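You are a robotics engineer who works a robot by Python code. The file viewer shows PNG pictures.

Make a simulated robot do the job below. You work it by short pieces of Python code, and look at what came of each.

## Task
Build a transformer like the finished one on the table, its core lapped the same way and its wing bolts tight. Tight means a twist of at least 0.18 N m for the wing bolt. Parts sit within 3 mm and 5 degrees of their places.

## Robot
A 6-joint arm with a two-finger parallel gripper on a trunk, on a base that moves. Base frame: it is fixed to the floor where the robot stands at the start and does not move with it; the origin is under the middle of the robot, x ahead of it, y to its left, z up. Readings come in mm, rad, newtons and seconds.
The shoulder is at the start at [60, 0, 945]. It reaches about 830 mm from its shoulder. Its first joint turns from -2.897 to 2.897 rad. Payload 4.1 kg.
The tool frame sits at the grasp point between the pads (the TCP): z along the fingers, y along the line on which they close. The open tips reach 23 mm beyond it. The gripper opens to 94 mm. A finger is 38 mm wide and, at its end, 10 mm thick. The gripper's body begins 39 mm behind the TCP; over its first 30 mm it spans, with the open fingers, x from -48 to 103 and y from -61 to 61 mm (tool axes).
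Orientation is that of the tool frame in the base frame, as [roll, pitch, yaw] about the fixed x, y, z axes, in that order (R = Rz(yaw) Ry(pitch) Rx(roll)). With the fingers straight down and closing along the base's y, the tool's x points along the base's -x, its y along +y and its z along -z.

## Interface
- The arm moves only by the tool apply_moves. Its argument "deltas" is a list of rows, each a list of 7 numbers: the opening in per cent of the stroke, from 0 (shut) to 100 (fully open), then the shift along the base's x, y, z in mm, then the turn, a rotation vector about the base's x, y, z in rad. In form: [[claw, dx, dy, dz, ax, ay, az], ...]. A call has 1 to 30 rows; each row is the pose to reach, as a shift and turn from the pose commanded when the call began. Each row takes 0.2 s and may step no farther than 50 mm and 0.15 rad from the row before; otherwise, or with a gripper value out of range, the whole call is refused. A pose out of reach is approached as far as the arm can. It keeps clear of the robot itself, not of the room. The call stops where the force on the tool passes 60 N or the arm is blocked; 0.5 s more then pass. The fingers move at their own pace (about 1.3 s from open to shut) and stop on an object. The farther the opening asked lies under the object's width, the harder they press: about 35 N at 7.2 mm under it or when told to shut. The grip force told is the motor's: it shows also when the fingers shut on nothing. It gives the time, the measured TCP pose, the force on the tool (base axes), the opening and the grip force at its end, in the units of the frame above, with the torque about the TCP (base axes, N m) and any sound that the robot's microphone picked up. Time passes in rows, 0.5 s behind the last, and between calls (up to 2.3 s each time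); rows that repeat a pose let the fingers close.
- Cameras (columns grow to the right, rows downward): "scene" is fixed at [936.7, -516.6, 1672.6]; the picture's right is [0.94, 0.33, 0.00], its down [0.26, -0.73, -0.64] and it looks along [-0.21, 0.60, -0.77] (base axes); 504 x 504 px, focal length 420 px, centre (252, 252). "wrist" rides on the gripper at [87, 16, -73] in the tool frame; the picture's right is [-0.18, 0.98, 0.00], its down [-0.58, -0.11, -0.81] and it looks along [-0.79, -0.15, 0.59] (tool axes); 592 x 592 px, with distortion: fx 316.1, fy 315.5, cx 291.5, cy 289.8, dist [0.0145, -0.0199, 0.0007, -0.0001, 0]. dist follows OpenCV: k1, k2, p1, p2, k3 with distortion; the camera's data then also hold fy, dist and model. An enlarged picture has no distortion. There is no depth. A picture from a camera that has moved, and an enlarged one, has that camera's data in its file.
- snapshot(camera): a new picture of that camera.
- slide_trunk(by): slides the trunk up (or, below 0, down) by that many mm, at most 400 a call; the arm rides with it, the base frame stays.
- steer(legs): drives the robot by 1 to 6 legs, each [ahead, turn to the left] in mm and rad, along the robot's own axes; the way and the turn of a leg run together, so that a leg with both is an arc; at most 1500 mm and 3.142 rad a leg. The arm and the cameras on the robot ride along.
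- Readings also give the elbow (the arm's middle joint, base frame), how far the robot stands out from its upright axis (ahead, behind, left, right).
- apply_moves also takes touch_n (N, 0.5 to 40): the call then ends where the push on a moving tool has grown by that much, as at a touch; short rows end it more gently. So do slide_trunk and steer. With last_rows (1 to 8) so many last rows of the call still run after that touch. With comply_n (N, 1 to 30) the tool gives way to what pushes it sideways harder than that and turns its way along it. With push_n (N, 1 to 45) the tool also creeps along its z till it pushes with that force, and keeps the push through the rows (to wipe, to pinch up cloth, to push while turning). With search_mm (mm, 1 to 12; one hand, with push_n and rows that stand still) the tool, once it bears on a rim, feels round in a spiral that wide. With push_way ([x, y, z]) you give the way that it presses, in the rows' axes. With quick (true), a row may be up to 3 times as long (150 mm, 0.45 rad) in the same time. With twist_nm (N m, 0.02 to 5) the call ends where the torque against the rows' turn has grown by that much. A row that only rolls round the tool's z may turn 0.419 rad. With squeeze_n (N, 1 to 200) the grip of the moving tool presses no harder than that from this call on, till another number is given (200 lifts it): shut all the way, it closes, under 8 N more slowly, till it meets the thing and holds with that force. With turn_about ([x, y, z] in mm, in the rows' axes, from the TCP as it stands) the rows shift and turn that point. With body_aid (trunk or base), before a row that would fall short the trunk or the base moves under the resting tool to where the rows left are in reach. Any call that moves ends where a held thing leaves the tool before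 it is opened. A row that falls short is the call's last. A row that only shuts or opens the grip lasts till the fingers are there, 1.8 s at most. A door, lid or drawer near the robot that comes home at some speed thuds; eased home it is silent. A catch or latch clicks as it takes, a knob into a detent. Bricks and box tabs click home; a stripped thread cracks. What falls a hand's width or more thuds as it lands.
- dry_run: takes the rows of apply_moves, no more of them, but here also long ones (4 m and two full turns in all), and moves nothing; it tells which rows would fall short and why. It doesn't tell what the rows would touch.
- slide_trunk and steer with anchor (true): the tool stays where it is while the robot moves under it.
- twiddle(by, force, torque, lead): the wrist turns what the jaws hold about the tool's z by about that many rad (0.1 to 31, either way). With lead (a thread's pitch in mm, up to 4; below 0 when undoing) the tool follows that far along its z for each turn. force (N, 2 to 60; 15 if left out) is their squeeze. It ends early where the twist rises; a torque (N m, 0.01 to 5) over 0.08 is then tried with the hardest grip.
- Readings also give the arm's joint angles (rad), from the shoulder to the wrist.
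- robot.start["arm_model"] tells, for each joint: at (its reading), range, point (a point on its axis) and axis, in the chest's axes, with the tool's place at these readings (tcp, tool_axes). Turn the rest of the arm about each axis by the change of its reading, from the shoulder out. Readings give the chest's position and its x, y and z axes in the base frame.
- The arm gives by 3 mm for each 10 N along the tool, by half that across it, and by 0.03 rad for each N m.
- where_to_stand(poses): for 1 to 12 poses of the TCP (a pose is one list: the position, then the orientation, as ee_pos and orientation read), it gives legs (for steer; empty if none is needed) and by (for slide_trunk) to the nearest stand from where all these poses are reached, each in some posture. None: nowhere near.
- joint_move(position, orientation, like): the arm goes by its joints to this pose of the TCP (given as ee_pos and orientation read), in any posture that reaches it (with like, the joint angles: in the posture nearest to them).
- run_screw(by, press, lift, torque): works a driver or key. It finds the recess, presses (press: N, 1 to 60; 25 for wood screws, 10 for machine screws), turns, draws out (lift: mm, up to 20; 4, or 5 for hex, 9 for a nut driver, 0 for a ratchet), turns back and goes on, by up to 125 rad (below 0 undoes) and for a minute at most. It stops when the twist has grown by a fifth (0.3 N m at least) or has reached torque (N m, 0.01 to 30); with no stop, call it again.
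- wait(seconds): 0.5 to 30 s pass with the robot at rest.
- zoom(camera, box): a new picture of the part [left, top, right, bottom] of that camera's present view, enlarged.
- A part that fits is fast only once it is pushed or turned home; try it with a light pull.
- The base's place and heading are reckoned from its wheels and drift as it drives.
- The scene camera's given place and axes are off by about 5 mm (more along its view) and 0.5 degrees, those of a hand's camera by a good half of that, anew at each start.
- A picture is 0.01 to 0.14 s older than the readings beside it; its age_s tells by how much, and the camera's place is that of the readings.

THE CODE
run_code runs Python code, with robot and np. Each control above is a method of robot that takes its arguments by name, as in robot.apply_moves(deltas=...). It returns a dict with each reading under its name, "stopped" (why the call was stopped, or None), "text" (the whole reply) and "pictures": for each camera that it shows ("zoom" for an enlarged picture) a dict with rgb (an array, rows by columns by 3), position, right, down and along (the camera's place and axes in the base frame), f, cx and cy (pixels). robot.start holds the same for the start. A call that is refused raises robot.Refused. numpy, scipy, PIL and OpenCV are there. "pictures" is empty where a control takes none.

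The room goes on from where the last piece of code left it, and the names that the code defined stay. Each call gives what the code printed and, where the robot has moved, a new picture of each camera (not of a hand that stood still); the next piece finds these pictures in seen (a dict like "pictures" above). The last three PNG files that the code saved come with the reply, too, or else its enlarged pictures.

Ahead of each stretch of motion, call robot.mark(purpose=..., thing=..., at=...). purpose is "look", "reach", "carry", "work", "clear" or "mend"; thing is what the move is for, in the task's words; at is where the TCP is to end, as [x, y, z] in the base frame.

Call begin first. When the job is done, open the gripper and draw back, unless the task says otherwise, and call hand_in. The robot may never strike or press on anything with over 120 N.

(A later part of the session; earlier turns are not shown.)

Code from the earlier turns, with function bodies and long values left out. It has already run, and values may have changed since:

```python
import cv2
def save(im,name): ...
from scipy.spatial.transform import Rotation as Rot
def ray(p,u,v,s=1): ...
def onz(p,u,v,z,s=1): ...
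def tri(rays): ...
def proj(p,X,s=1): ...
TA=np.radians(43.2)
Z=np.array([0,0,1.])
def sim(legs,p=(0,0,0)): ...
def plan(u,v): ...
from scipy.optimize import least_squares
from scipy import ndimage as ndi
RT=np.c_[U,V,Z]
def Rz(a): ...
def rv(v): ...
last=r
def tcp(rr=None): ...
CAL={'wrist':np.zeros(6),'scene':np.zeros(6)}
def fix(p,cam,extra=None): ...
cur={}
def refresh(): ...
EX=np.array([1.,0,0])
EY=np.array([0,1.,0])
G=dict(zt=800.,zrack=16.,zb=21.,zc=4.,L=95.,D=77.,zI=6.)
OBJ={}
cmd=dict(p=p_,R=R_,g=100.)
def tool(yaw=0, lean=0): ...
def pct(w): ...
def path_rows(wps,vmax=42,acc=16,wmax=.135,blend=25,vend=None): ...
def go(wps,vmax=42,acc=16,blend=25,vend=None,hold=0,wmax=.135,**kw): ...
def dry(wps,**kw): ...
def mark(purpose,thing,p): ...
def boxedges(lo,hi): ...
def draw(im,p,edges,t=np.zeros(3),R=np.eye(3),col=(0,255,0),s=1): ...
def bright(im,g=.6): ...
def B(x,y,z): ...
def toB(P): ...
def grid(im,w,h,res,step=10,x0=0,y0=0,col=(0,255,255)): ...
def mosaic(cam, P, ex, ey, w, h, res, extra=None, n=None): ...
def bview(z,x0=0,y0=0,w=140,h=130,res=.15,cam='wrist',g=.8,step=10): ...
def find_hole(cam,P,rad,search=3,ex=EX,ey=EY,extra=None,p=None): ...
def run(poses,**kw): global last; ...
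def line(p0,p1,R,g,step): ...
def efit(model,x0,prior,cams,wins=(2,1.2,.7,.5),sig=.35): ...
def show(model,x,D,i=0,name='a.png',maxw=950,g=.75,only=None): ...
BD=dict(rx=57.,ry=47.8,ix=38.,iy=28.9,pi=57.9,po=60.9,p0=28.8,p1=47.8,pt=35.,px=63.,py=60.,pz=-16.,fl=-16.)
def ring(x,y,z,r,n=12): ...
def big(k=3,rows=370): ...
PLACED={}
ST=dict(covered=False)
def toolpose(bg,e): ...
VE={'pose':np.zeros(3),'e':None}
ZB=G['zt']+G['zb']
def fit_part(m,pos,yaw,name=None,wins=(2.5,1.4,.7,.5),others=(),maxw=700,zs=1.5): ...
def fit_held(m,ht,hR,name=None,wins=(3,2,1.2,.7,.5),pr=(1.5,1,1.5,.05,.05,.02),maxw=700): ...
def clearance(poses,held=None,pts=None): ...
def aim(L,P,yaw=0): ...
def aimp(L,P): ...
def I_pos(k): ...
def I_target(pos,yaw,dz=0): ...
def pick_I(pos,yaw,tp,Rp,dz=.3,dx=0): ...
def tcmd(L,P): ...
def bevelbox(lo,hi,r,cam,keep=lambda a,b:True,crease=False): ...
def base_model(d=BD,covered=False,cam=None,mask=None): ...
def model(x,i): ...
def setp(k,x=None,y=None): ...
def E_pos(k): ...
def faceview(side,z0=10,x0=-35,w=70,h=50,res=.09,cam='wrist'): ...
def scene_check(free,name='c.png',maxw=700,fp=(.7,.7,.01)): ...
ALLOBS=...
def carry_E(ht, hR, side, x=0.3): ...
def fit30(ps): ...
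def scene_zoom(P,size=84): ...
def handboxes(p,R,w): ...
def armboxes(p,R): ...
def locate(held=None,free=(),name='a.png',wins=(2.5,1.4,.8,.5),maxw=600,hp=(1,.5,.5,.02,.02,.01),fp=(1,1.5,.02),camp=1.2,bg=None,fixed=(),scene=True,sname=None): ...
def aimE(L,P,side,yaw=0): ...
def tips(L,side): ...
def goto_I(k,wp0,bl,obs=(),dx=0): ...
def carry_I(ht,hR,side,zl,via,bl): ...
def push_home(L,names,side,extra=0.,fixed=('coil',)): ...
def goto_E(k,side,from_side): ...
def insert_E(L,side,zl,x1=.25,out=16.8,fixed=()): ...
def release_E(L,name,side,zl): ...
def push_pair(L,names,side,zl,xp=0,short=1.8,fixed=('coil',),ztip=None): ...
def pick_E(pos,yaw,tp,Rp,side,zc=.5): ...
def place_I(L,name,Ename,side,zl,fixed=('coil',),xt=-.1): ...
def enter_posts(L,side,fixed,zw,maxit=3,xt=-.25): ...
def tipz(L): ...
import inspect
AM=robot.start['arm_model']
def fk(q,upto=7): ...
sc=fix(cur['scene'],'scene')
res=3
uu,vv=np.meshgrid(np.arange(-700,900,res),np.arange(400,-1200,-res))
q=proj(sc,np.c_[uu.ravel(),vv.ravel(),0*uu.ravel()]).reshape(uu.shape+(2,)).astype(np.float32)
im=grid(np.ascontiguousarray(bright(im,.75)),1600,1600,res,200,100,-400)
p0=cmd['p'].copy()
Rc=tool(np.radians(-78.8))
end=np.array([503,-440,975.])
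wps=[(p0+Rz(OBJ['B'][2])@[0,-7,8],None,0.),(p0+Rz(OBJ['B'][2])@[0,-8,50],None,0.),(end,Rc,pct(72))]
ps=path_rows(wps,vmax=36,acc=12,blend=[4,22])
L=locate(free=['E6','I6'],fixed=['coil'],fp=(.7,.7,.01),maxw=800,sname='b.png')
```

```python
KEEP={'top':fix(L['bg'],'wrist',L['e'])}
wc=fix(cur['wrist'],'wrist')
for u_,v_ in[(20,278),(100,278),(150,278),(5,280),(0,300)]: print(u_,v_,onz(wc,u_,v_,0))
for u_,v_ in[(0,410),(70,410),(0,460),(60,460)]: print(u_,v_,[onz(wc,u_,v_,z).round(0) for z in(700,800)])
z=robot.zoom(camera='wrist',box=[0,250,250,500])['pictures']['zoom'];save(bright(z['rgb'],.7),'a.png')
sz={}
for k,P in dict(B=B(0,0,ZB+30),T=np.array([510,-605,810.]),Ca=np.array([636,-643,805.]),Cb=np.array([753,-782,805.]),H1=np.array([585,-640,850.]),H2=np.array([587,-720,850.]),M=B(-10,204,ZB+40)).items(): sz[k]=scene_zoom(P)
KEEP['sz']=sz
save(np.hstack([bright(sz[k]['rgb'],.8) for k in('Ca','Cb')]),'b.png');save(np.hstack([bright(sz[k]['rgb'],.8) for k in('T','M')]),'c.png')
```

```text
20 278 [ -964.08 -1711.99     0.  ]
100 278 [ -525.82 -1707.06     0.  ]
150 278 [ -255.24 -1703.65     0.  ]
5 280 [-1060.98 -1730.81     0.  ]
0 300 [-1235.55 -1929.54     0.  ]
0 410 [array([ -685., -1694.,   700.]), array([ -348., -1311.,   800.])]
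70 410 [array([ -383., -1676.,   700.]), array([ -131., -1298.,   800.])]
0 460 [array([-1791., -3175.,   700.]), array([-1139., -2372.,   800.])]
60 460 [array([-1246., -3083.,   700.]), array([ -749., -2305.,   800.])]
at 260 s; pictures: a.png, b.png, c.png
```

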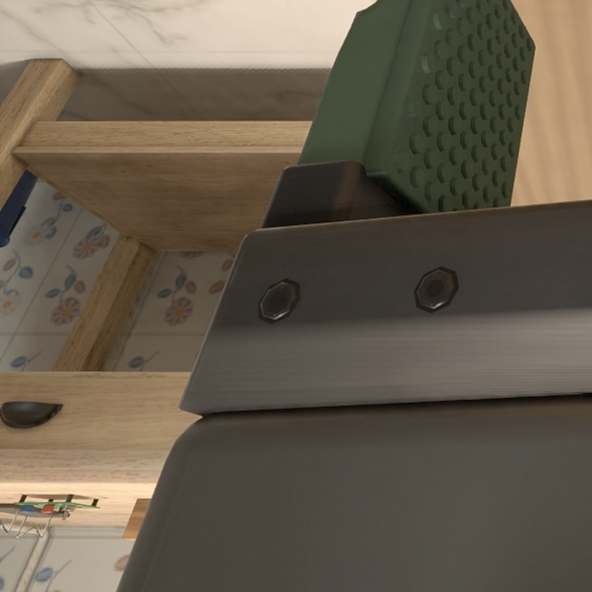

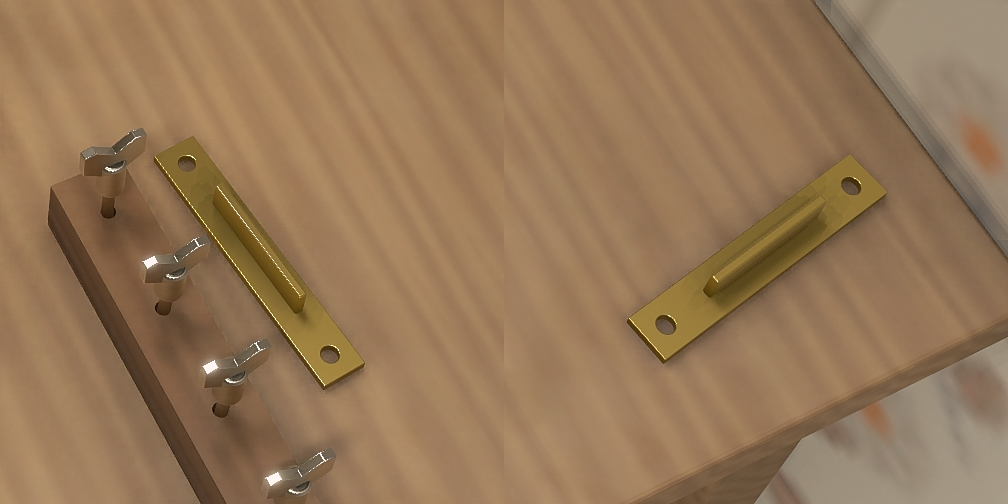

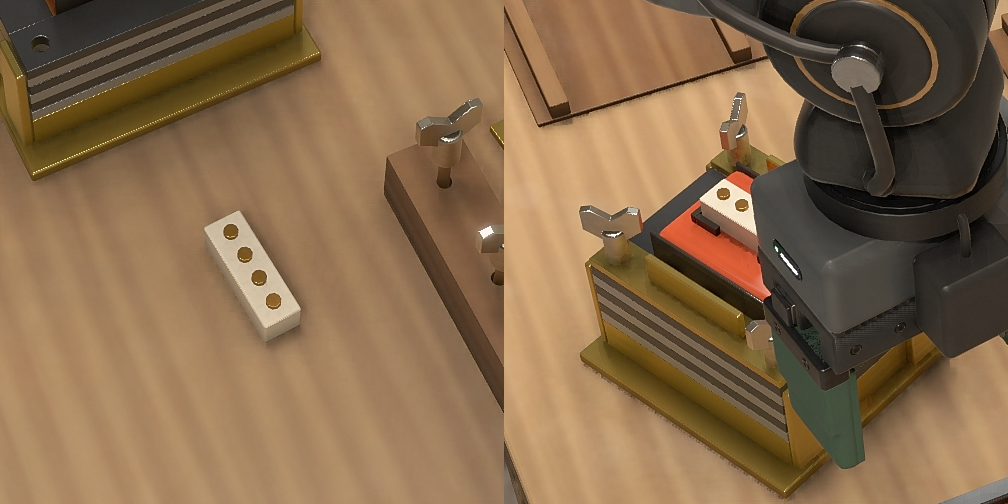

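```python
bg=L['bg'];t,R=toolpose(bg,np.zeros(6));w=last['width']
ims=[]
for s in(1,-1):
    im=bright(mosaic('wrist',t+R@[0,s*w/2,0],R[:,0],-R[:,2],60,70,.14),.5);ims.append(grid(im,60,70,.14,5))
save(np.hstack(ims),'a.png')
im=bright(mosaic('scene',t+R@[0,-(w/2+10),0],R[:,0],-R[:,2],80,90,.16),.6);im2=bright(mosaic('scene',t+R@[-19,0,0],R[:,1],-R[:,2],140,90,.16),.6)
save(np.hstack([grid(im,80,90,.16,10),grid(im2,140,90,.16,10)]),'b.png')
print(R)
```

```text
[[-0.19  0.98 -0.  ]
 [ 0.98  0.19 -0.  ]
 [-0.   -0.   -1.  ]]
at 260 s; pictures: a.png, b.png
```

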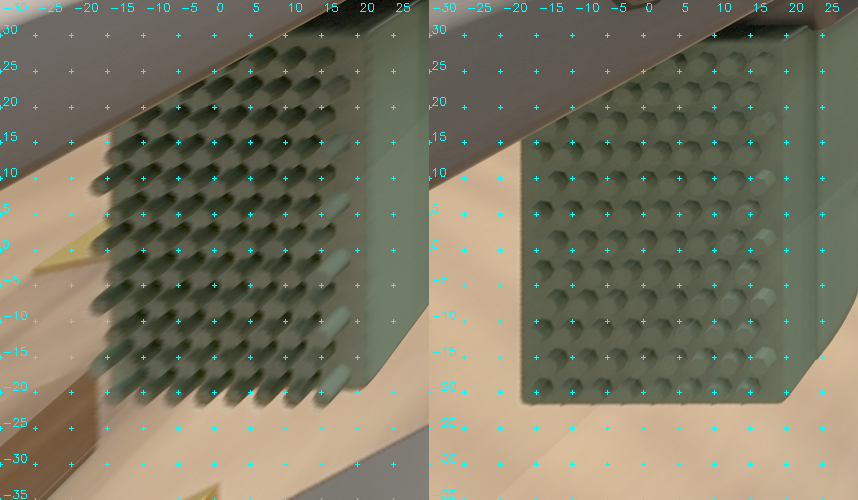

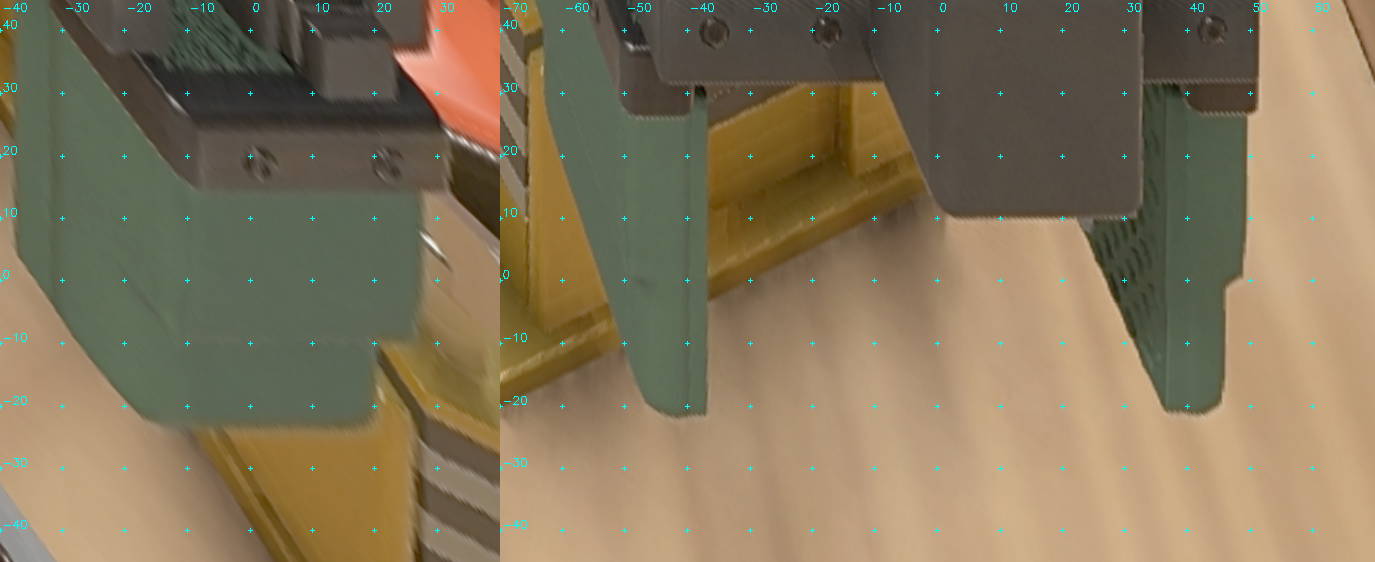

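```python
x,y,h=last['robot x, y, heading'];s0=RT.T@np.array([x,y,0]);h0=h-TA
th=.95;tgt=np.array([136,-505.])
def f_(a): return sim([[a[0],th],[0,-2*th-h0],[a[1],th]],(s0[0],s0[1],h0))[-1,:2]-tgt
a=least_squares(f_,[-300,300]).x;legs=[[float(a[0]),th],[0.,float(-2*th-h0)],[float(a[1]),th]];print(legs)
tr=sim(legs,(s0[0],s0[1],h0))
def corner(tr,c): return tr[:,:2]+np.c_[np.cos(tr[:,2])*c[0]-np.sin(tr[:,2])*c[1],np.sin(tr[:,2])*c[0]+np.cos(tr[:,2])*c[1]]
print('chest max u',[corner(tr,c)[:,0].max().round() for c in[(190,212),(190,-85)]],'leg',np.linalg.norm(corner(tr,(195,-165))-[399,-743],axis=1).min()-60)
rel=tcp()[0][:2]-s0[:2];print(corner(tr,rel)[::15].round())
mark('reach','clamp bar',np.r_[corner(tr,rel)[-1],975])
r=robot.steer(legs=legs);last=r;print(r['text'])
p_,R_=tcp();cmd.update(p=p_,R=R_);refresh();print(p_)
```

```text
[[-308.0860887388114, 0.95], [0.0, -1.9020177631384496], [292.46053101966965, 0.95]]
chest max u [np.float64(328.0), np.float64(335.0)] leg 39.7647232241935
[[ 502. -431.]
 [ 451. -337.]
 [ 375. -262.]
 [ 280. -211.]
 [ 292. -366.]
 [ 233. -588.]
 [  64. -742.]
 [  -1. -800.]
 [ 174. -814.]
 [ 346. -779.]]
time_s: 270.1
ee_pos: [837.3, -166.0, 975.2]
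orientation: [-3.138, 0.003, 2.542]
contact_force: [0.1, -0.6, 0.2]
torque: [0.04, 0.02, -0.04]
width: 71.8
grasp_force: 0.1
joint angles: [0.59, -0.01, 0.0, 2.004, -0.005, 1.15, 0.787]
elbow: [521.9, -225.8, 1258.3]
trunk travel left (down, up): [-375.0, 215.0]
robot x, y, heading: [443.8, -269.8, 0.773]
stands out: [407.0, 261.0, 295.0, 268.0]
chest position: [445.4, -272.9, 945.0]
chest axes: [[0.7144, 0.6998, 0.0002], [-0.6998, 0.7144, 0.0], [-0.0002, -0.0001, 1.0]]
[ 496.73 -694.18  975.2 ]
at 270 s; pictures: scene, wrist
```

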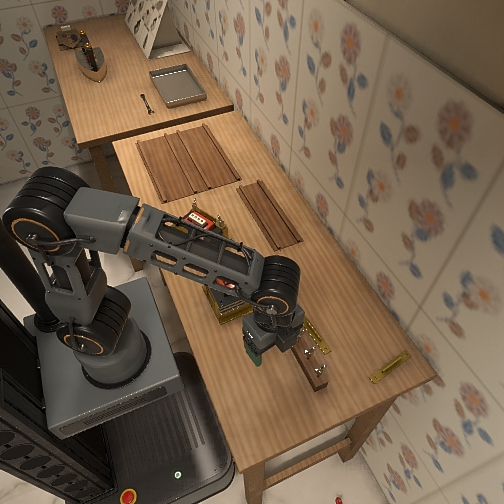

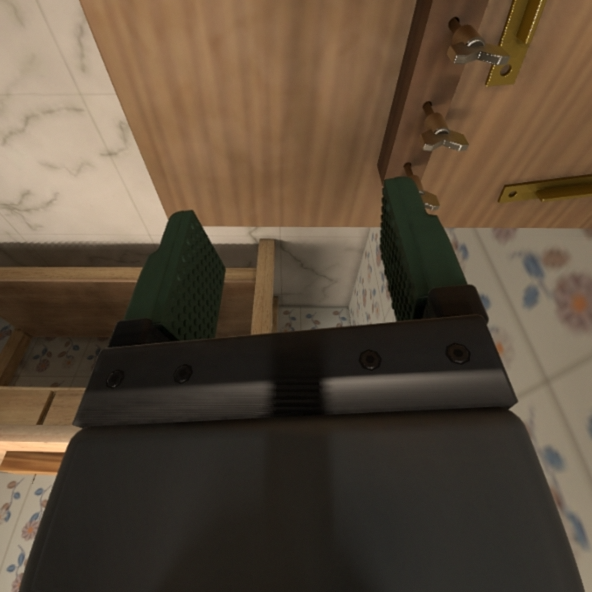

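```python
VE['pose']=None if False else VE['pose']
zt=G['zt']
a=grid(bright(mosaic('wrist',np.array([690,-730,zt+4.]),np.array([1.,0,0]),np.array([0,1.,0]),280,200,.35),.7),280,200,.35,20,690,-730)
b=grid(bright(mosaic('scene',np.array([690,-730,zt+4.]),np.array([1.,0,0]),np.array([0,1.,0]),280,200,.35),.7),280,200,.35,20,690,-730)
save(a,'a.png');save(b,'b.png')
```

```text
at 270 s; pictures: a.png, b.png
```

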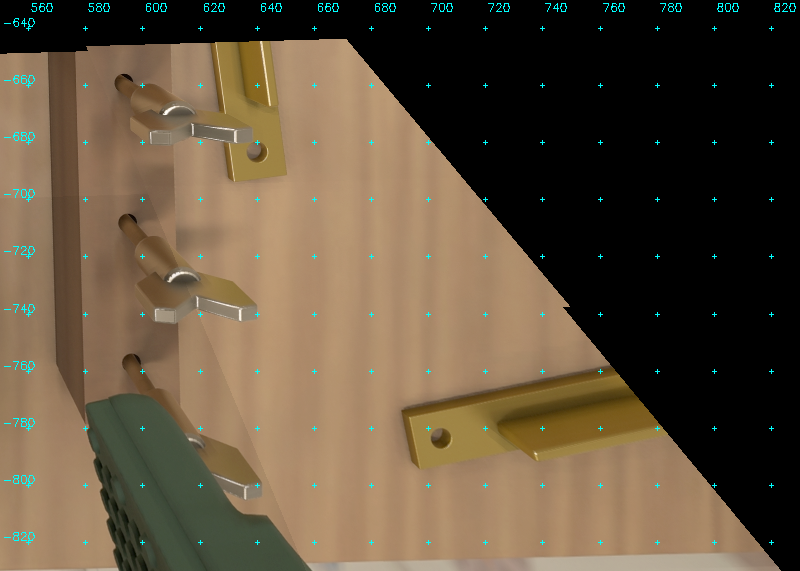

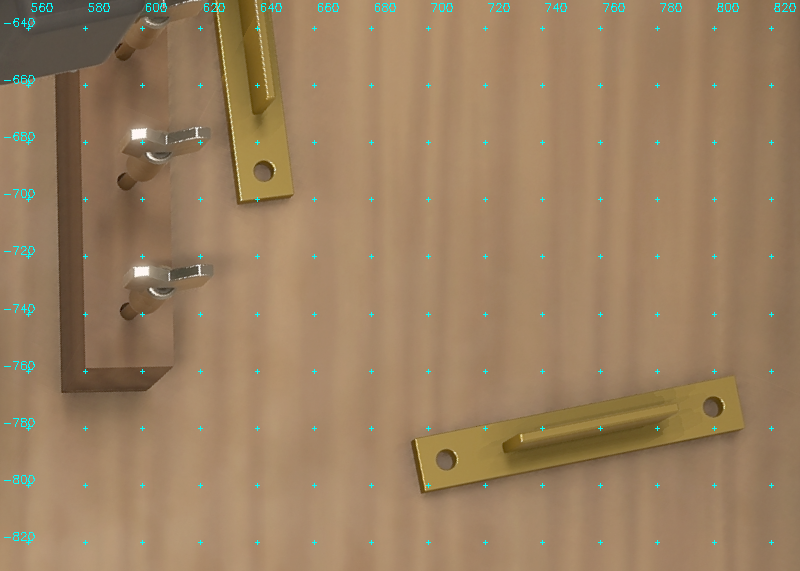

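```python
OD=dict(R=np.eye(3),t=np.zeros(3))
def tcp(rr=None):
    rr=rr or last
    return OD['R']@RT.T@np.array(rr['ee_pos'])+OD['t'],OD['R']@RT.T@Rot.from_euler('xyz',rr['orientation']).as_matrix()
def rawpose(p):
    R=RT.T@np.c_[p['right'],p['down'],p['along']];a,_,b=np.linalg.svd(R);t=RT.T@np.array(p['position']);R=a@b
    if t[2]>1600: return t,R
    return OD['R']@t+OD['t'],OD['R']@R
def torows(poses):
    rows=[];prev=np.zeros(3);M=RT@OD['R'].T
    for p,R,g in poses:
        w=Rot.from_matrix(R@cmd['R'].T).as_rotvec();a=np.linalg.norm(w)
        if a>2.5:
            w2=w*(1-2*np.pi/a)
            if np.linalg.norm(w2-prev)<np.linalg.norm(w-prev): w=w2
        prev=w;rows.append([float(g)]+[float(x) for x in M@(p-cmd['p'])]+[float(x) for x in M@w])
    return rows
def mark(purpose,thing,p): robot.mark(purpose=purpose,thing=thing,at=[float(x) for x in RT@OD['R'].T@(np.array(p,float)-OD['t'])])
def shift_frame(d,a=0.,c=None):
    """the robot's side of things is really turned by a about c and shifted by d"""
    c=np.zeros(3) if c is None else np.array(c,float);R=Rz(a);d=np.array(d,float)
    OD['t']=R@(OD['t']-c)+c+d;OD['R']=R@OD['R'];cmd['p']=R@(cmd['p']-c)+c+d;cmd['R']=R@cmd['R']
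hs=[find_hole('scene',[642.3,-690.2,zt+4],3.6),find_hole('scene',[706.5,-791,zt+4],3.6)]
hw=[find_hole('wrist',[640,-683.3,zt+4],3.6),find_hole('wrist',[704.3,-783.5,zt+4],3.6)]
for a,b in zip(hs,hw): print(a['X'],a['r'],b['X'],b['r'],a['X']-b['X'])
def edgeline(cam,P,ex,w,h=24,res=.3):
    ey=np.cross(Z,ex);im=mosaic(cam,np.array(P,float),ex,ey,w,h,res).astype(float);g=ndi.gaussian_filter(np.log(im+14),(1.5,6,0));gy=np.sqrt((np.gradient(g,axis=0)**2).sum(2))
    j=gy[4:-4].argmax(0)+4;y=((im.shape[0]-1)/2-j)*res;x=(np.arange(im.shape[1])-(im.shape[1]-1)/2)*res
    f=least_squares(lambda c:c[0]+c[1]*x-y,[np.median(y),0],loss='cauchy',f_scale=.4);return f.x,np.median(abs(f.fun)),im.astype(np.uint8)
ims=[]
for cam,dv in(('scene',0),('wrist',7)):
    for P,ex,w in(([500,-836+dv,zt],EX,130),([720,-833+dv,zt],EX,140),([368,-720,zt],EY,160)):
        c,e,im=edgeline(cam,P,ex,w);print(cam,P,c*[1,1000],e);ims.append(cv2.resize(im,(500,80)))
save(np.vstack(ims),'a.png')
```

```text
[ 642.3  -690.05  803.55] 3.676346993174943 [ 639.92 -683.32  803.55] 3.602620510582579 [ 2.38 -6.74  0.  ]
[ 706.17 -791.02  803.55] 3.6706240039954396 [ 704.32 -783.51  803.55] 3.5394823238786284 [ 1.86 -7.52  0.  ]
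scene [500, -836, np.float64(799.5517556933955)] [-7.12 24.26] 0.17720554710126635
scene [720, -833, np.float64(799.5517556933955)] [-5.48 14.31] 0.42945784041004753
scene [368, -720, np.float64(799.5517556933955)] [ 9.37 13.14] 0.08604065725932308
wrist [500, -829, np.float64(799.5517556933955)] [-5.85 24.46] 0.07238017849889555
wrist [720, -826, np.float64(799.5517556933955)] [-3.38 25.49] 0.08434583263080242
wrist [368, -720, np.float64(799.5517556933955)] [ 1.32 27.81] 0.08230409618113113
at 270 s; pictures: a.png
```

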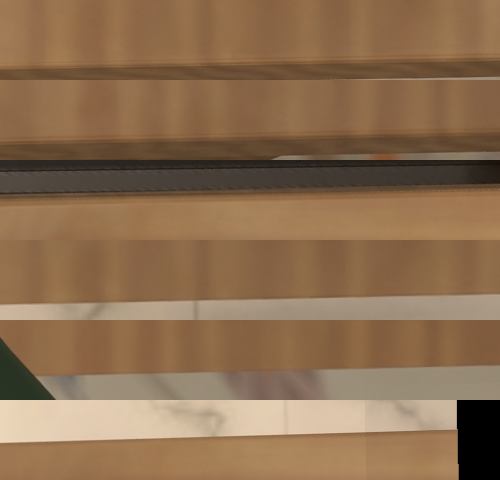

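```python
shift_frame([2.1,-7.2,0],-.004,[673,-740,0])
print(cmd['p'],tcp()[0])
cb=OBJ['Cb'];Rc=tool(cb[2]-np.pi/2);ny=np.array([-np.sin(cb[2]),np.cos(cb[2]),0])
OFF=10.5
grasp=np.array([cb[0],cb[1],zt+6+23.9])+ny*OFF;hov=grasp+[0,0,36]
mark('reach','clamp bar',grasp)
wps=[(np.array([690,-752,950.]),Rc,pct(70)),(hov+[0,0,25],Rc,pct(70)),(hov,Rc,pct(70))]
ps=path_rows(wps,blend=[40,12]);print(clearance(ps,pts=ALLOBS));dry(wps,blend=[40,12])
go(wps,blend=[40,12],vend=9)
```

```text
[ 499.02 -700.68  975.2 ] [ 499.02 -700.68  975.2 ]
(np.float64(58.3), 'f-', 5)
10 every row is in reach
t 272.7 p [ 751.55 -770.5   866.4 ] B [ 231.4  -308.02] err [0.65 0.96 0.95] [ 4.  1. -3.] F [ 0.3  0.  -0.6] M [-0.    0.01  0.03] w 69.8 0.0
at 273 s; pictures: scene, wrist
```

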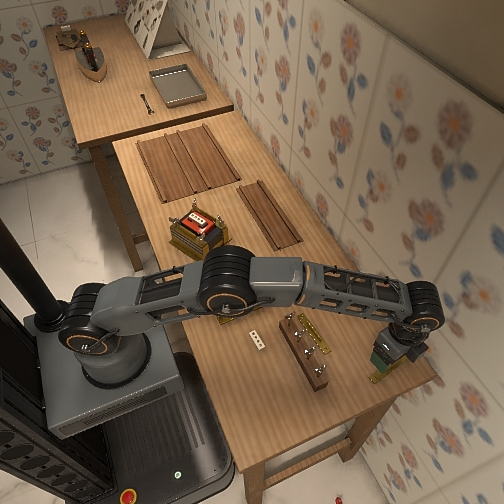

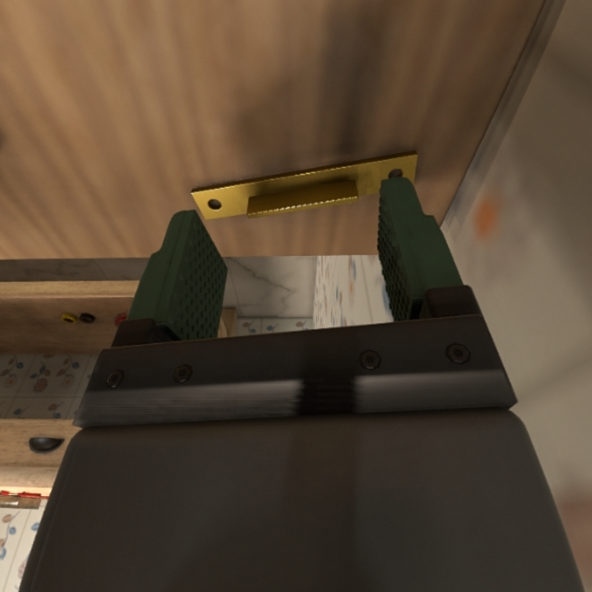

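```python
def clamp_model(d,cam=None):
    hl,hw_,t,fl,fw,fh=d
    bar=([-hl,-hw_,0],[hl,hw_,t]);fin=([-fl,-fw,t],[fl,fw,fh])
    ed=[e for e in boxedges(*bar) if not(e[0][2]!=e[1][2])]+[e for e in boxedges(*fin) if max(e[0][2],e[1][2])>t+1]+ring(47.5,0,t,3.6)+ring(-47.5,0,t,3.6)
    return ed,[bar,fin]
bg=big();wc=fix(bg,'wrist');tp,Rp=toolpose(bg,np.zeros(6));w=last['width'];zs=KEEP['sz']['Cb']
d0=np.array([57,9.5,4,28,1.75,17.]);pos=np.array([cb[0],cb[1],zt])
def model(x,i):
    m=clamp_model(d0+x[:6])
    if i==0: return [m+(pos+x[6:9],Rz(cb[2]+x[9]))],handboxes(tp,Rp,w),wc
    return [m+(pos+[x[10],x[11],0],Rz(cb[2]+x[12]))],[],zs
x,sd,D=efit(model,np.zeros(13),np.r_[.5,.3,.7,1.5,.5,2,2,2,1.5,.02,.5,.5,.01],2,(3,2,1.2,.7,.5))
print(d0+x[:6],sd[:6],x[6:9],np.degrees(x[9]),x[10:12],np.degrees(x[12]))
show(model,x,D,0,'a.png',1000);show(model,x,D,1,'b.png',600)
im=bg['rgb'][380:720,520:1320];save(cv2.resize(bright(im,.75),None,fx=1.4,fy=1.4,interpolation=cv2.INTER_CUBIC),'c.png')
```

```text
[57.18  9.42  0.25 27.82  1.63 14.  ] [0.04 0.03 0.08 0.05 0.04 0.1 ] [1.38 1.93 2.29] 0.16269962534396953 [1.79 1.07] -0.05551787010485724
at 273 s; pictures: a.png, b.png, c.png
```

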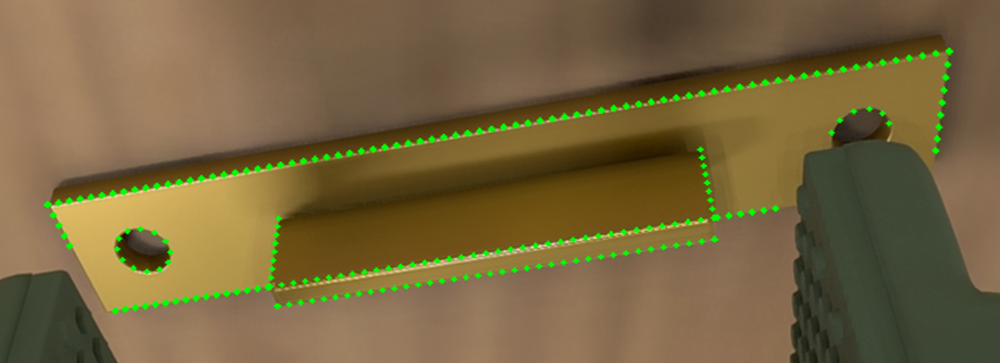

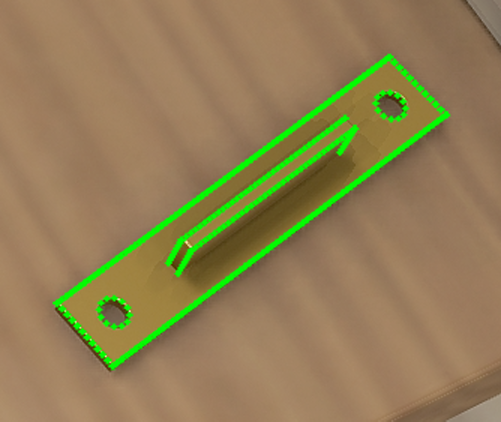

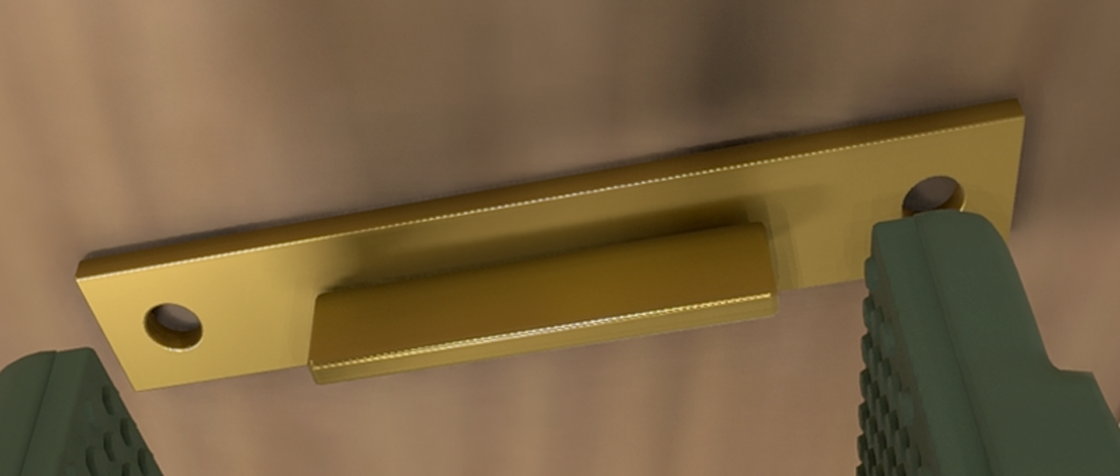

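```python
pix=np.array([(80,262),(1018,99),(77,280),(1024,116),(136,391),(316,294),(762,222),(308,366),(772,294),(316,384),(778,312),(173,326)])/1.4+[520,380]
def pts(d):
    hl,hw_,t,fl,fw,fh=d
    return np.array([(-hl,hw_,0),(hl,hw_,0),(-hl,hw_,t),(hl,hw_,t),(-hl,-hw_,t),(-fl,fw,t),(fl,fw,t),(-fl,fw,fh),(fl,fw,fh),(-fl,-fw,fh),(fl,-fw,fh),(-47.5,0,t)])
f=least_squares(lambda x:np.r_[(proj(wc,pts(d0+x[:6])@Rz(cb[2]+x[9]).T+pos+x[6:9])-pix).ravel(),x[0]*10,x[1]*10],np.zeros(10))
print(d0+f.x[:6],f.x[6:],f.fun.round(1))
d1=d0+f.x[:6];pos1=pos+f.x[6:9];y1=cb[2]+f.x[9]
def model(x,i):
    m=clamp_model(d1+x[:6])
    if i==0: return [m+(pos1+x[6:9],Rz(y1+x[9]))],handboxes(tp,Rp,w),wc
    return [m+(pos+[x[10],x[11],0],Rz(cb[2]+x[12]))],[],zs
x,sd,D=efit(model,np.zeros(13),np.r_[.2,.2,.3,.5,.3,.5,1,1,1,.02,.5,.5,.01],2,(.8,.6,.4))
print(d1+x[:6],sd[:6],pos1+x[6:9]-pos,np.degrees(y1+x[9]-cb[2]),x[10:12],np.degrees(x[12]))
show(model,x,D,0,'a.png',1000);show(model,x,D,1,'b.png',600)
```

```text
[56.97  9.41  3.39 27.74  1.36 17.14] [ 1.34  1.86 -0.99  0.  ] [-0.4  0.  -1.2  0.3 -1.8 -0.9 -0.4 -0.  -0.4  0.9  1.4  0.1 -0.3 -0.7  0.7  0.2  2.8 -0.5 -0.2 -0.4 -1.1  0.3  1.1  0.6 -0.3 -0.9]
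[56.96  9.41  3.62 27.75  1.62 17.38] [0.05 0.04 0.11 0.06 0.04 0.13] [ 1.38  2.18 -0.79] 0.17836971250792447 [0.13 0.08] -0.008576402199448553
at 273 s; pictures: a.png, b.png
```

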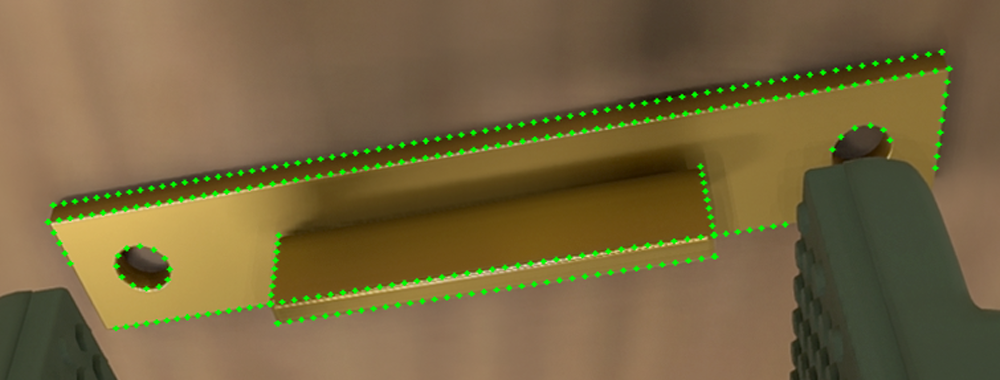

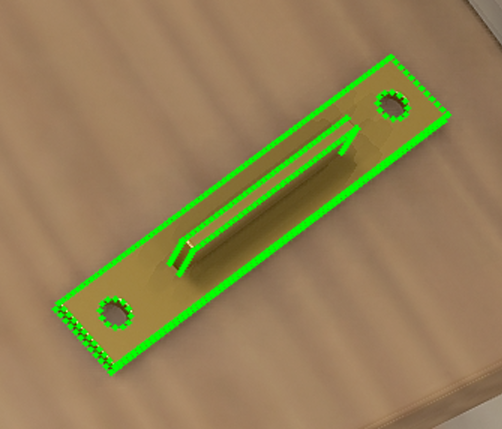

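```python
CD=np.array([56.96,9.41,3.7,27.78,1.65,17.45]);KM=clamp_model(CD)
cp=pos1+x[6:9];cy=y1+x[9];ny=np.array([-np.sin(cy),np.cos(cy),0]);OFF=11
tw=cp+ny*OFF+[0,0,29.9]
tyaw=np.arctan2(Rp[1,1],Rp[0,1])-np.pi/2;print(np.degrees(tyaw),np.degrees(cy)-90,tw-tp)
Rg=Rz(cy-np.pi/2-.004-tyaw)@cmd['R'];pg=cmd['p']+(tw-tp)
go([(pg+[0,0,12],Rg,pct(66)),(pg,Rg,pct(66))],vmax=16,acc=8,blend=3,vend=4)
p2,y2,tp,Rp=fit_part(KM,cp,cy,'a.png',wins=(1.5,.9,.5),zs=1.)
print('bar in tool',Rp.T@(p2-tp),np.degrees(y2-np.arctan2(Rp[1,1],Rp[0,1])))
```

```text
-78.8724685651409 -78.61098502778411 [  2.28   2.07 -36.38]
t 274.0 p [ 753.64 -769.31  828.4 ] B [ 233.55 -306.94] err [ 0.46  0.08 -0.68] [ 5.  2. -1.] F [0.1 0.1 0.3] M [ 0.02 -0.03 -0.01] w 66.0 0.0
part shift [ 0.41 -0.76 -1.21] [-0.07 -0.01  0.  ] sd [0.06 0.17 0.17]
bar in tool [-10.37  -0.36  31.41] 0.25382620026593467
at 274 s; pictures: scene, wrist, a.png
```

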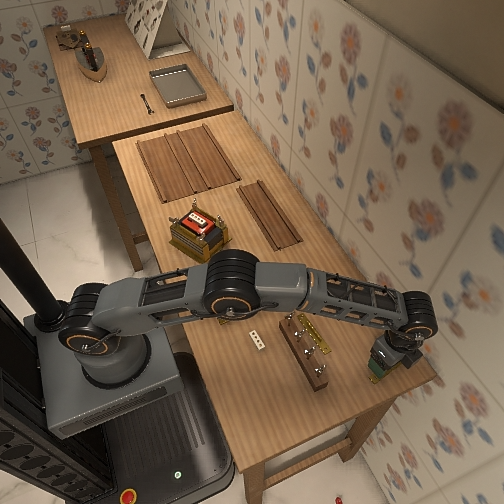

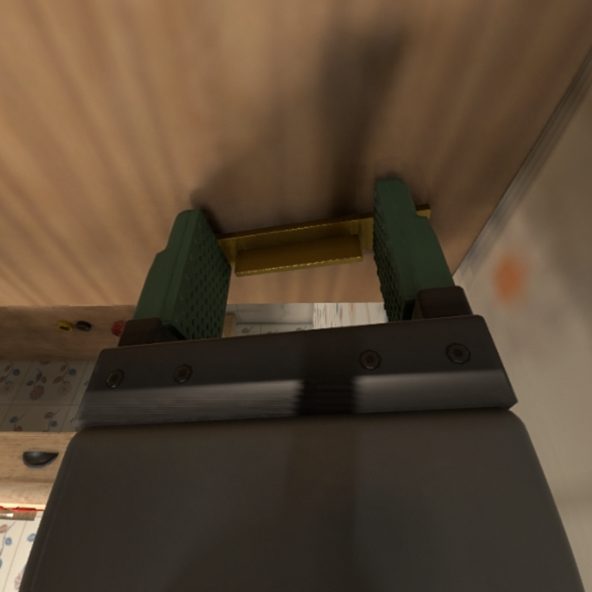

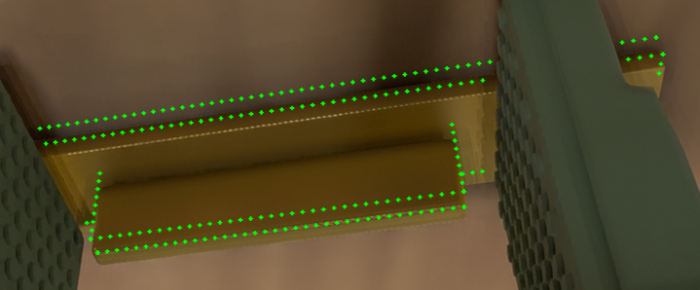

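```python
for dz,dy in((1,-1),(0,-3)):
    p3,y3,tp,Rp=fit_part(KM,p2+[0,0,dz+1]+ny*(dy-1),y2,'a.png' if dz else 'b.png',wins=(1.2,.8,.5),zs=2.)
    print('bar in tool',Rp.T@(p3-tp),np.degrees(y3-np.arctan2(Rp[1,1],Rp[0,1])),p3,tp)
```

```text
part shift [-0.19  1.01 -0.36] [ 0.2  -0.01 -0.  ] sd [0.06 0.19 0.18]
bar in tool [-11.33  -0.34  29.76] 0.4520328895151481 [ 754.94 -781.29  799.19] [ 753.1  -770.26  829.01]
part shift [ 0.36 -0.26  0.51] [ 0.46 -0.    0.01] sd [0.09 0.29 0.28]
bar in tool [-14.69  -0.03  29.88] 0.7178285871603558 [ 755.88 -784.52  799.06] [ 753.1  -770.26  829.01]
at 274 s; pictures: a.png, b.png
```

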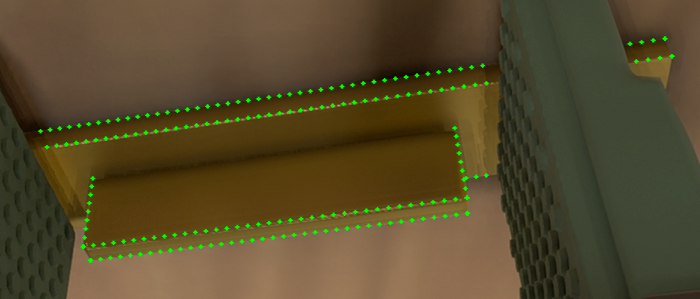

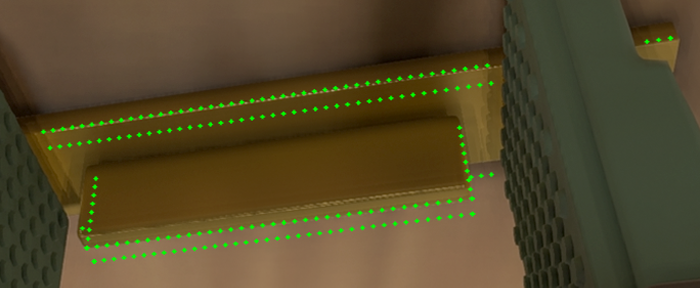

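```python
p3,y3,tp,Rp=fit_part(KM,p2+[0,0,2]+ny*(-2),y2,None,wins=(1.2,.8,.5),zs=2.)
ht=Rp.T@(p3-tp);hR=Rp.T@Rz(y3);ht[1]=0
run([(cmd['p'],cmd['R'],0.)])
print(last['width'])
assert 52<last['width']<58
ht,hR=fit_held(KM,ht,hR,'b.png',wins=(1.2,.8,.5),pr=(.7,.5,.7,.01,.02,.015))
print(ht)
Rw=Rz(OBJ['B'][2])@hR.T;Rw=tool(np.arctan2(Rw[1,1],Rw[0,1])-np.pi/2)
fin=B(0,38.4,ZB+36)-Rw@ht;hov=fin+[0,0,27]+Rz(OBJ['B'][2])@[0,2,0]
mark('carry','clamp bar',fin)
p0=cmd['p'].copy()
wps=[(p0+[0,0,25],None,0.),(np.array([715,-720,940.]),None,0.),(hov+[25,-30,28],Rw,0.),(hov,Rw,0.)]
ps=path_rows(wps,blend=[12,45,22],vend=9);print(clearance(ps,held=(KM,ht,hR),pts=ALLOBS),len(ps))
```

```text
part shift [-0.2   1.03 -0.34] [ 0.18 -0.01  0.  ] sd [0.06 0.19 0.19]
t 275.4 p [ 753.57 -769.24  828.8 ] B [ 233.48 -306.87] err [ 0.39  0.14 -0.28] [ 5.  2. -1.] F [-1.2  1.2 -0.3] M [ 0.02 -0.05 -0.01] w 55.2 35.3
    ['mean force: [-0.1, -0.04, 0.08]']
55.2
in hand shift [0.13 0.07 0.02] deg [ 0.1   0.13 -0.14] sd [0.31 0.21 0.34] [0.5  0.51 0.48] world deg [ 0.11  0.16 11.37]
[-11.17   0.07  29.76]
(np.float64(4.9), 'part', 15) 16
at 275 s; pictures: scene, wrist, b.png
```

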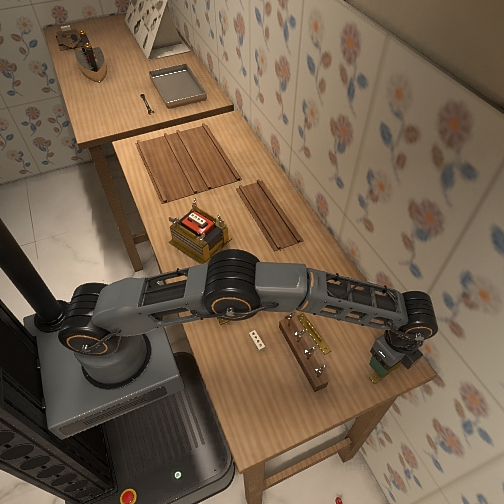

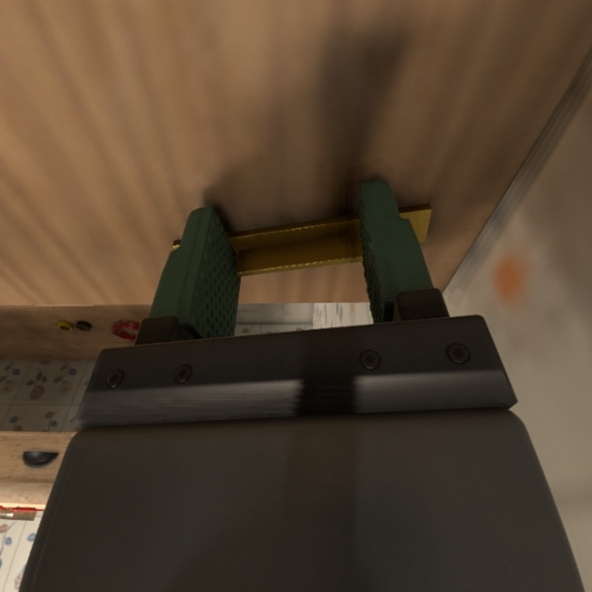

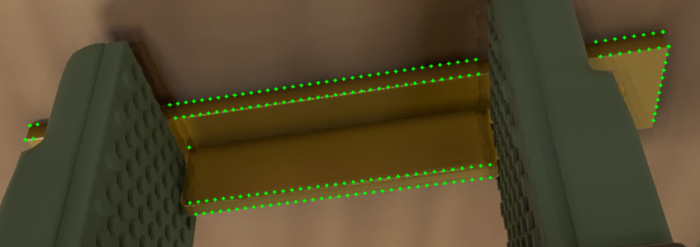

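```python
wps=[(p0+[0,0,25],None,0.),(np.array([715,-720,942.]),None,0.),(hov+[12,-10,30],Rw,0.),(hov,Rw,0.)]
ps=path_rows(wps,blend=[12,45,18],vend=9);print(clearance(ps[:-2],held=(KM,ht,hR),pts=ALLOBS),len(ps))
go(wps,blend=[12,45,18],vend=9)
bg=big();wc=fix(bg,'wrist');im=bright(bg['rgb'],.75).copy()
draw(im,wc,base_model(BD,True,toB(wc['position'])-[0,0,ZB])[0],B(0,0,ZB),Rz(OBJ['B'][2]));save(cv2.resize(im[:,300:1500],None,fx=.8,fy=.8,interpolation=cv2.INTER_AREA),'a.png')
```

```text
(np.float64(21.1), 'part', 13) 16
t 279.1 p [ 500.32 -423.07  915.7 ] B [-1.96 51.66] err [-1.95 -0.01  0.27] [5. 2. 2.] F [ 0.3  0.4 -1.1] M [-0.01  0.01 -0.01] w 55.2 35.1
at 279 s; pictures: scene, wrist, a.png
```

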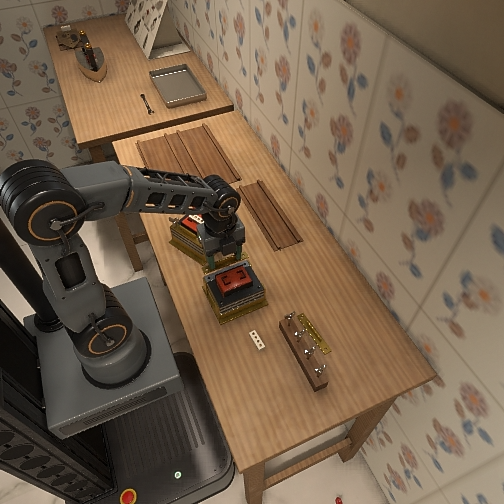

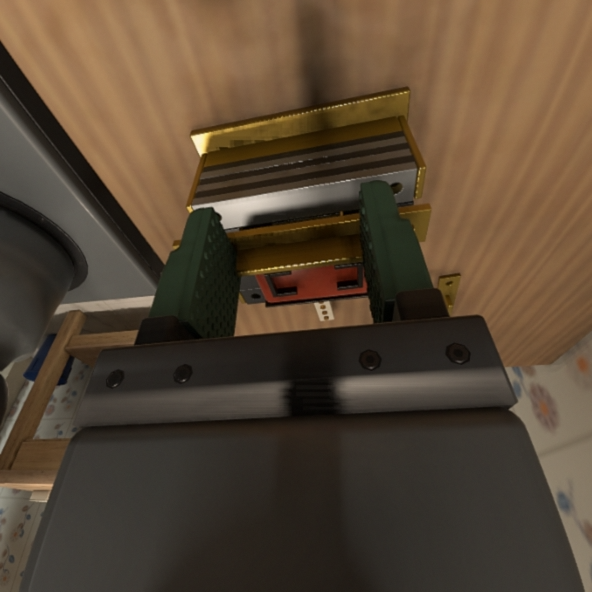

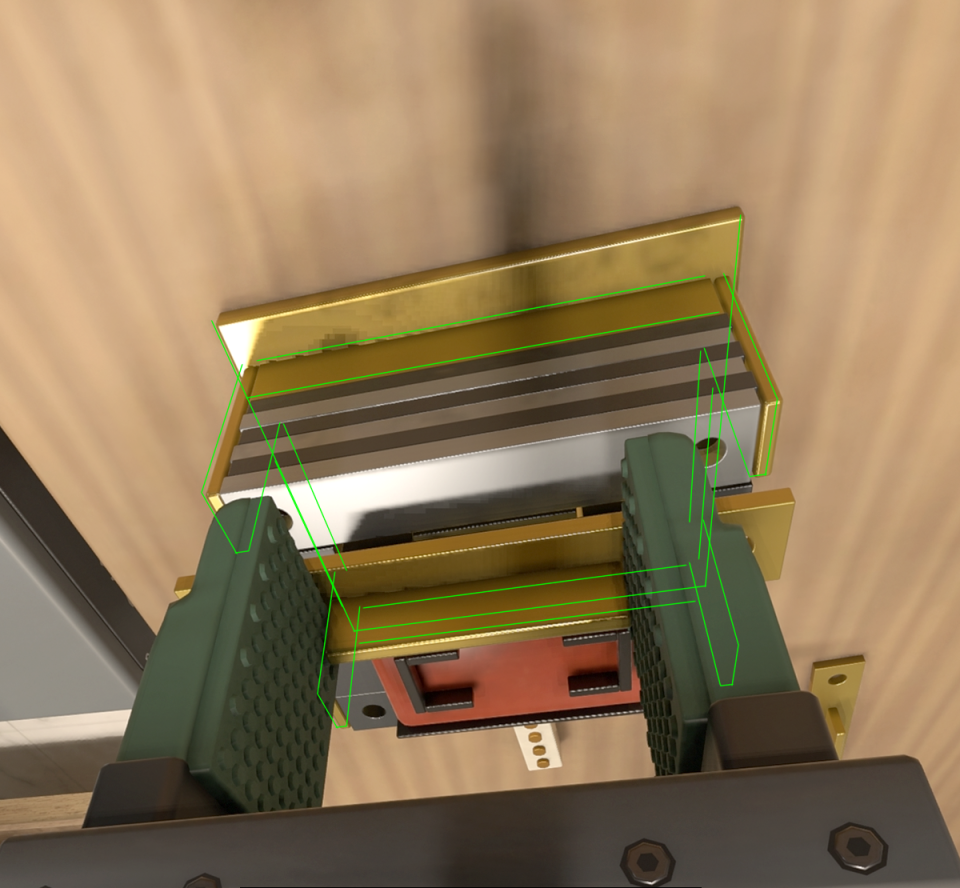

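```python
src=inspect.getsource(locate).replace("camp=1.2,","camp=1.2,rotp=.0015,").replace("camp,.0015,.0015,.0015,hp","camp,.002,.002,rotp,hp")
exec(src,globals())
L=locate(held=(KM,ht,hR),fixed=['coil','I6','E6'],hp=(.7,.4,.7,.01,.02,.012),rotp=.006,camp=2,wins=(1.6,1.1,.7,.5),maxw=900,sname='b.png',bg=bg)
```

```text
cam e [-1.52  0.17 -0.23] [ 1.4 -2.5  0.3] sd [0.22 0.13 0.14] scene e [-0.06  0.02 -0.11] tcp in B [-2.23 52.72 94.65] yaw 89.72 -cmd [-2.21  1.15  1.9 ]
held in B [-2.11 41.4  64.44] deg [ 0.38 -0.03 -0.01] | slip [-0.41  0.05  0.35] [ 0.05 -0.11 -0.03]
at 279 s; pictures: a.png, b.png
```

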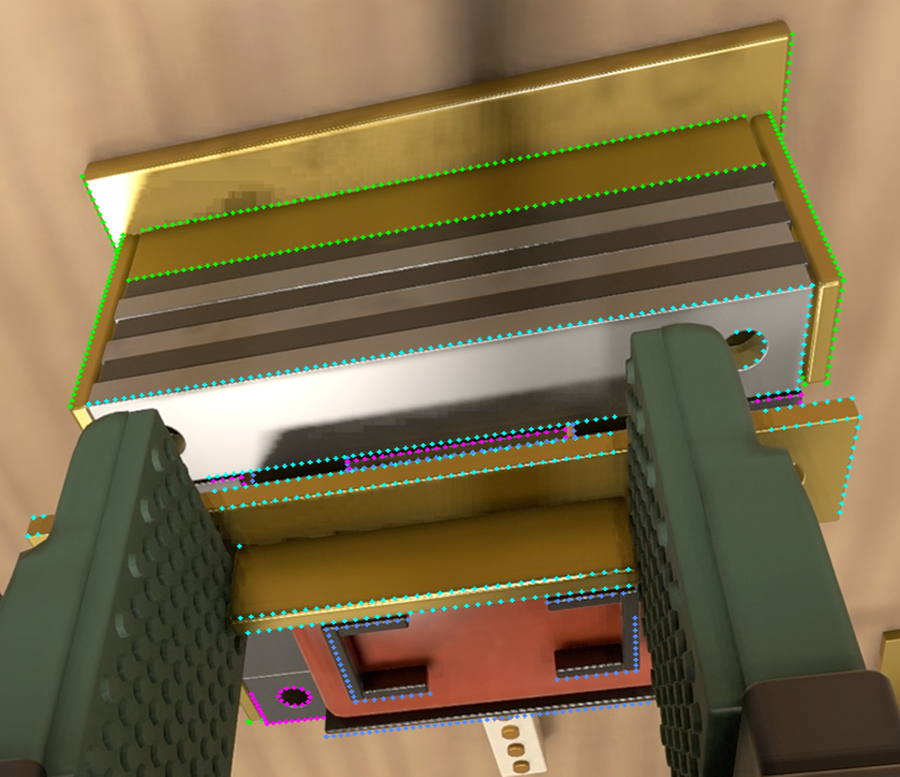

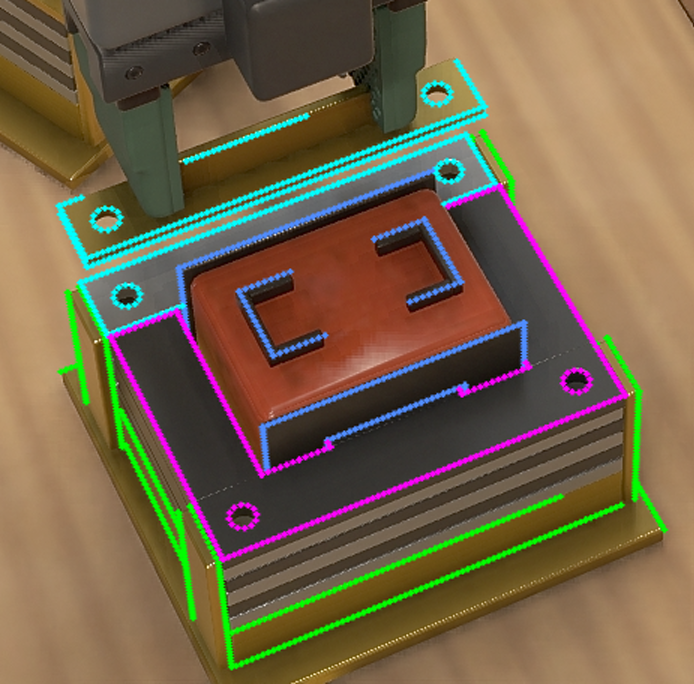

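```python
ht,hR=L['ht'],L['hR']
a=aimp(L,(-.4,39.4,57));b=aimp(L,(-.4,38.9,38.2));p0=cmd['p'].copy()
run(line(p0,a,cmd['R'],0.,4.5)+line(a,b,cmd['R'],0.,4.8),touch_n=6)
L=locate(held=(KM,ht,hR),fixed=['coil','I6','E6'],hp=(.3,.3,.3,.005,.01,.006),wins=(1.6,1.1,.7,.5),maxw=900,sname='b.png')
```

```text
t 280.6 p [ 504.26 -424.87  889.8 ] B [ 1.88 49.66] err [0.16 0.6  0.61] [5. 2. 2.] F [ 0.1 -0.6 -0.1] M [ 0.01  0.02 -0.02] w 55.2 34.9
cam e [-1.22  0.64  2.52] [ 0.9 -3.4 -1.6] sd [0.22 0.13 0.13] scene e [-0.08  0.01  0.04] tcp in B [ 0.01 50.45 69.51] yaw 89.78 -cmd [-1.69  1.38  2.99]
held in B [ 0.08 38.22 38.72] deg [ 0.14 -0.71  0.93] | slip [-0.84 -0.1   0.6 ] [-0.08 -0.59  0.88]
at 281 s; pictures: scene, wrist, a.png, b.png
```

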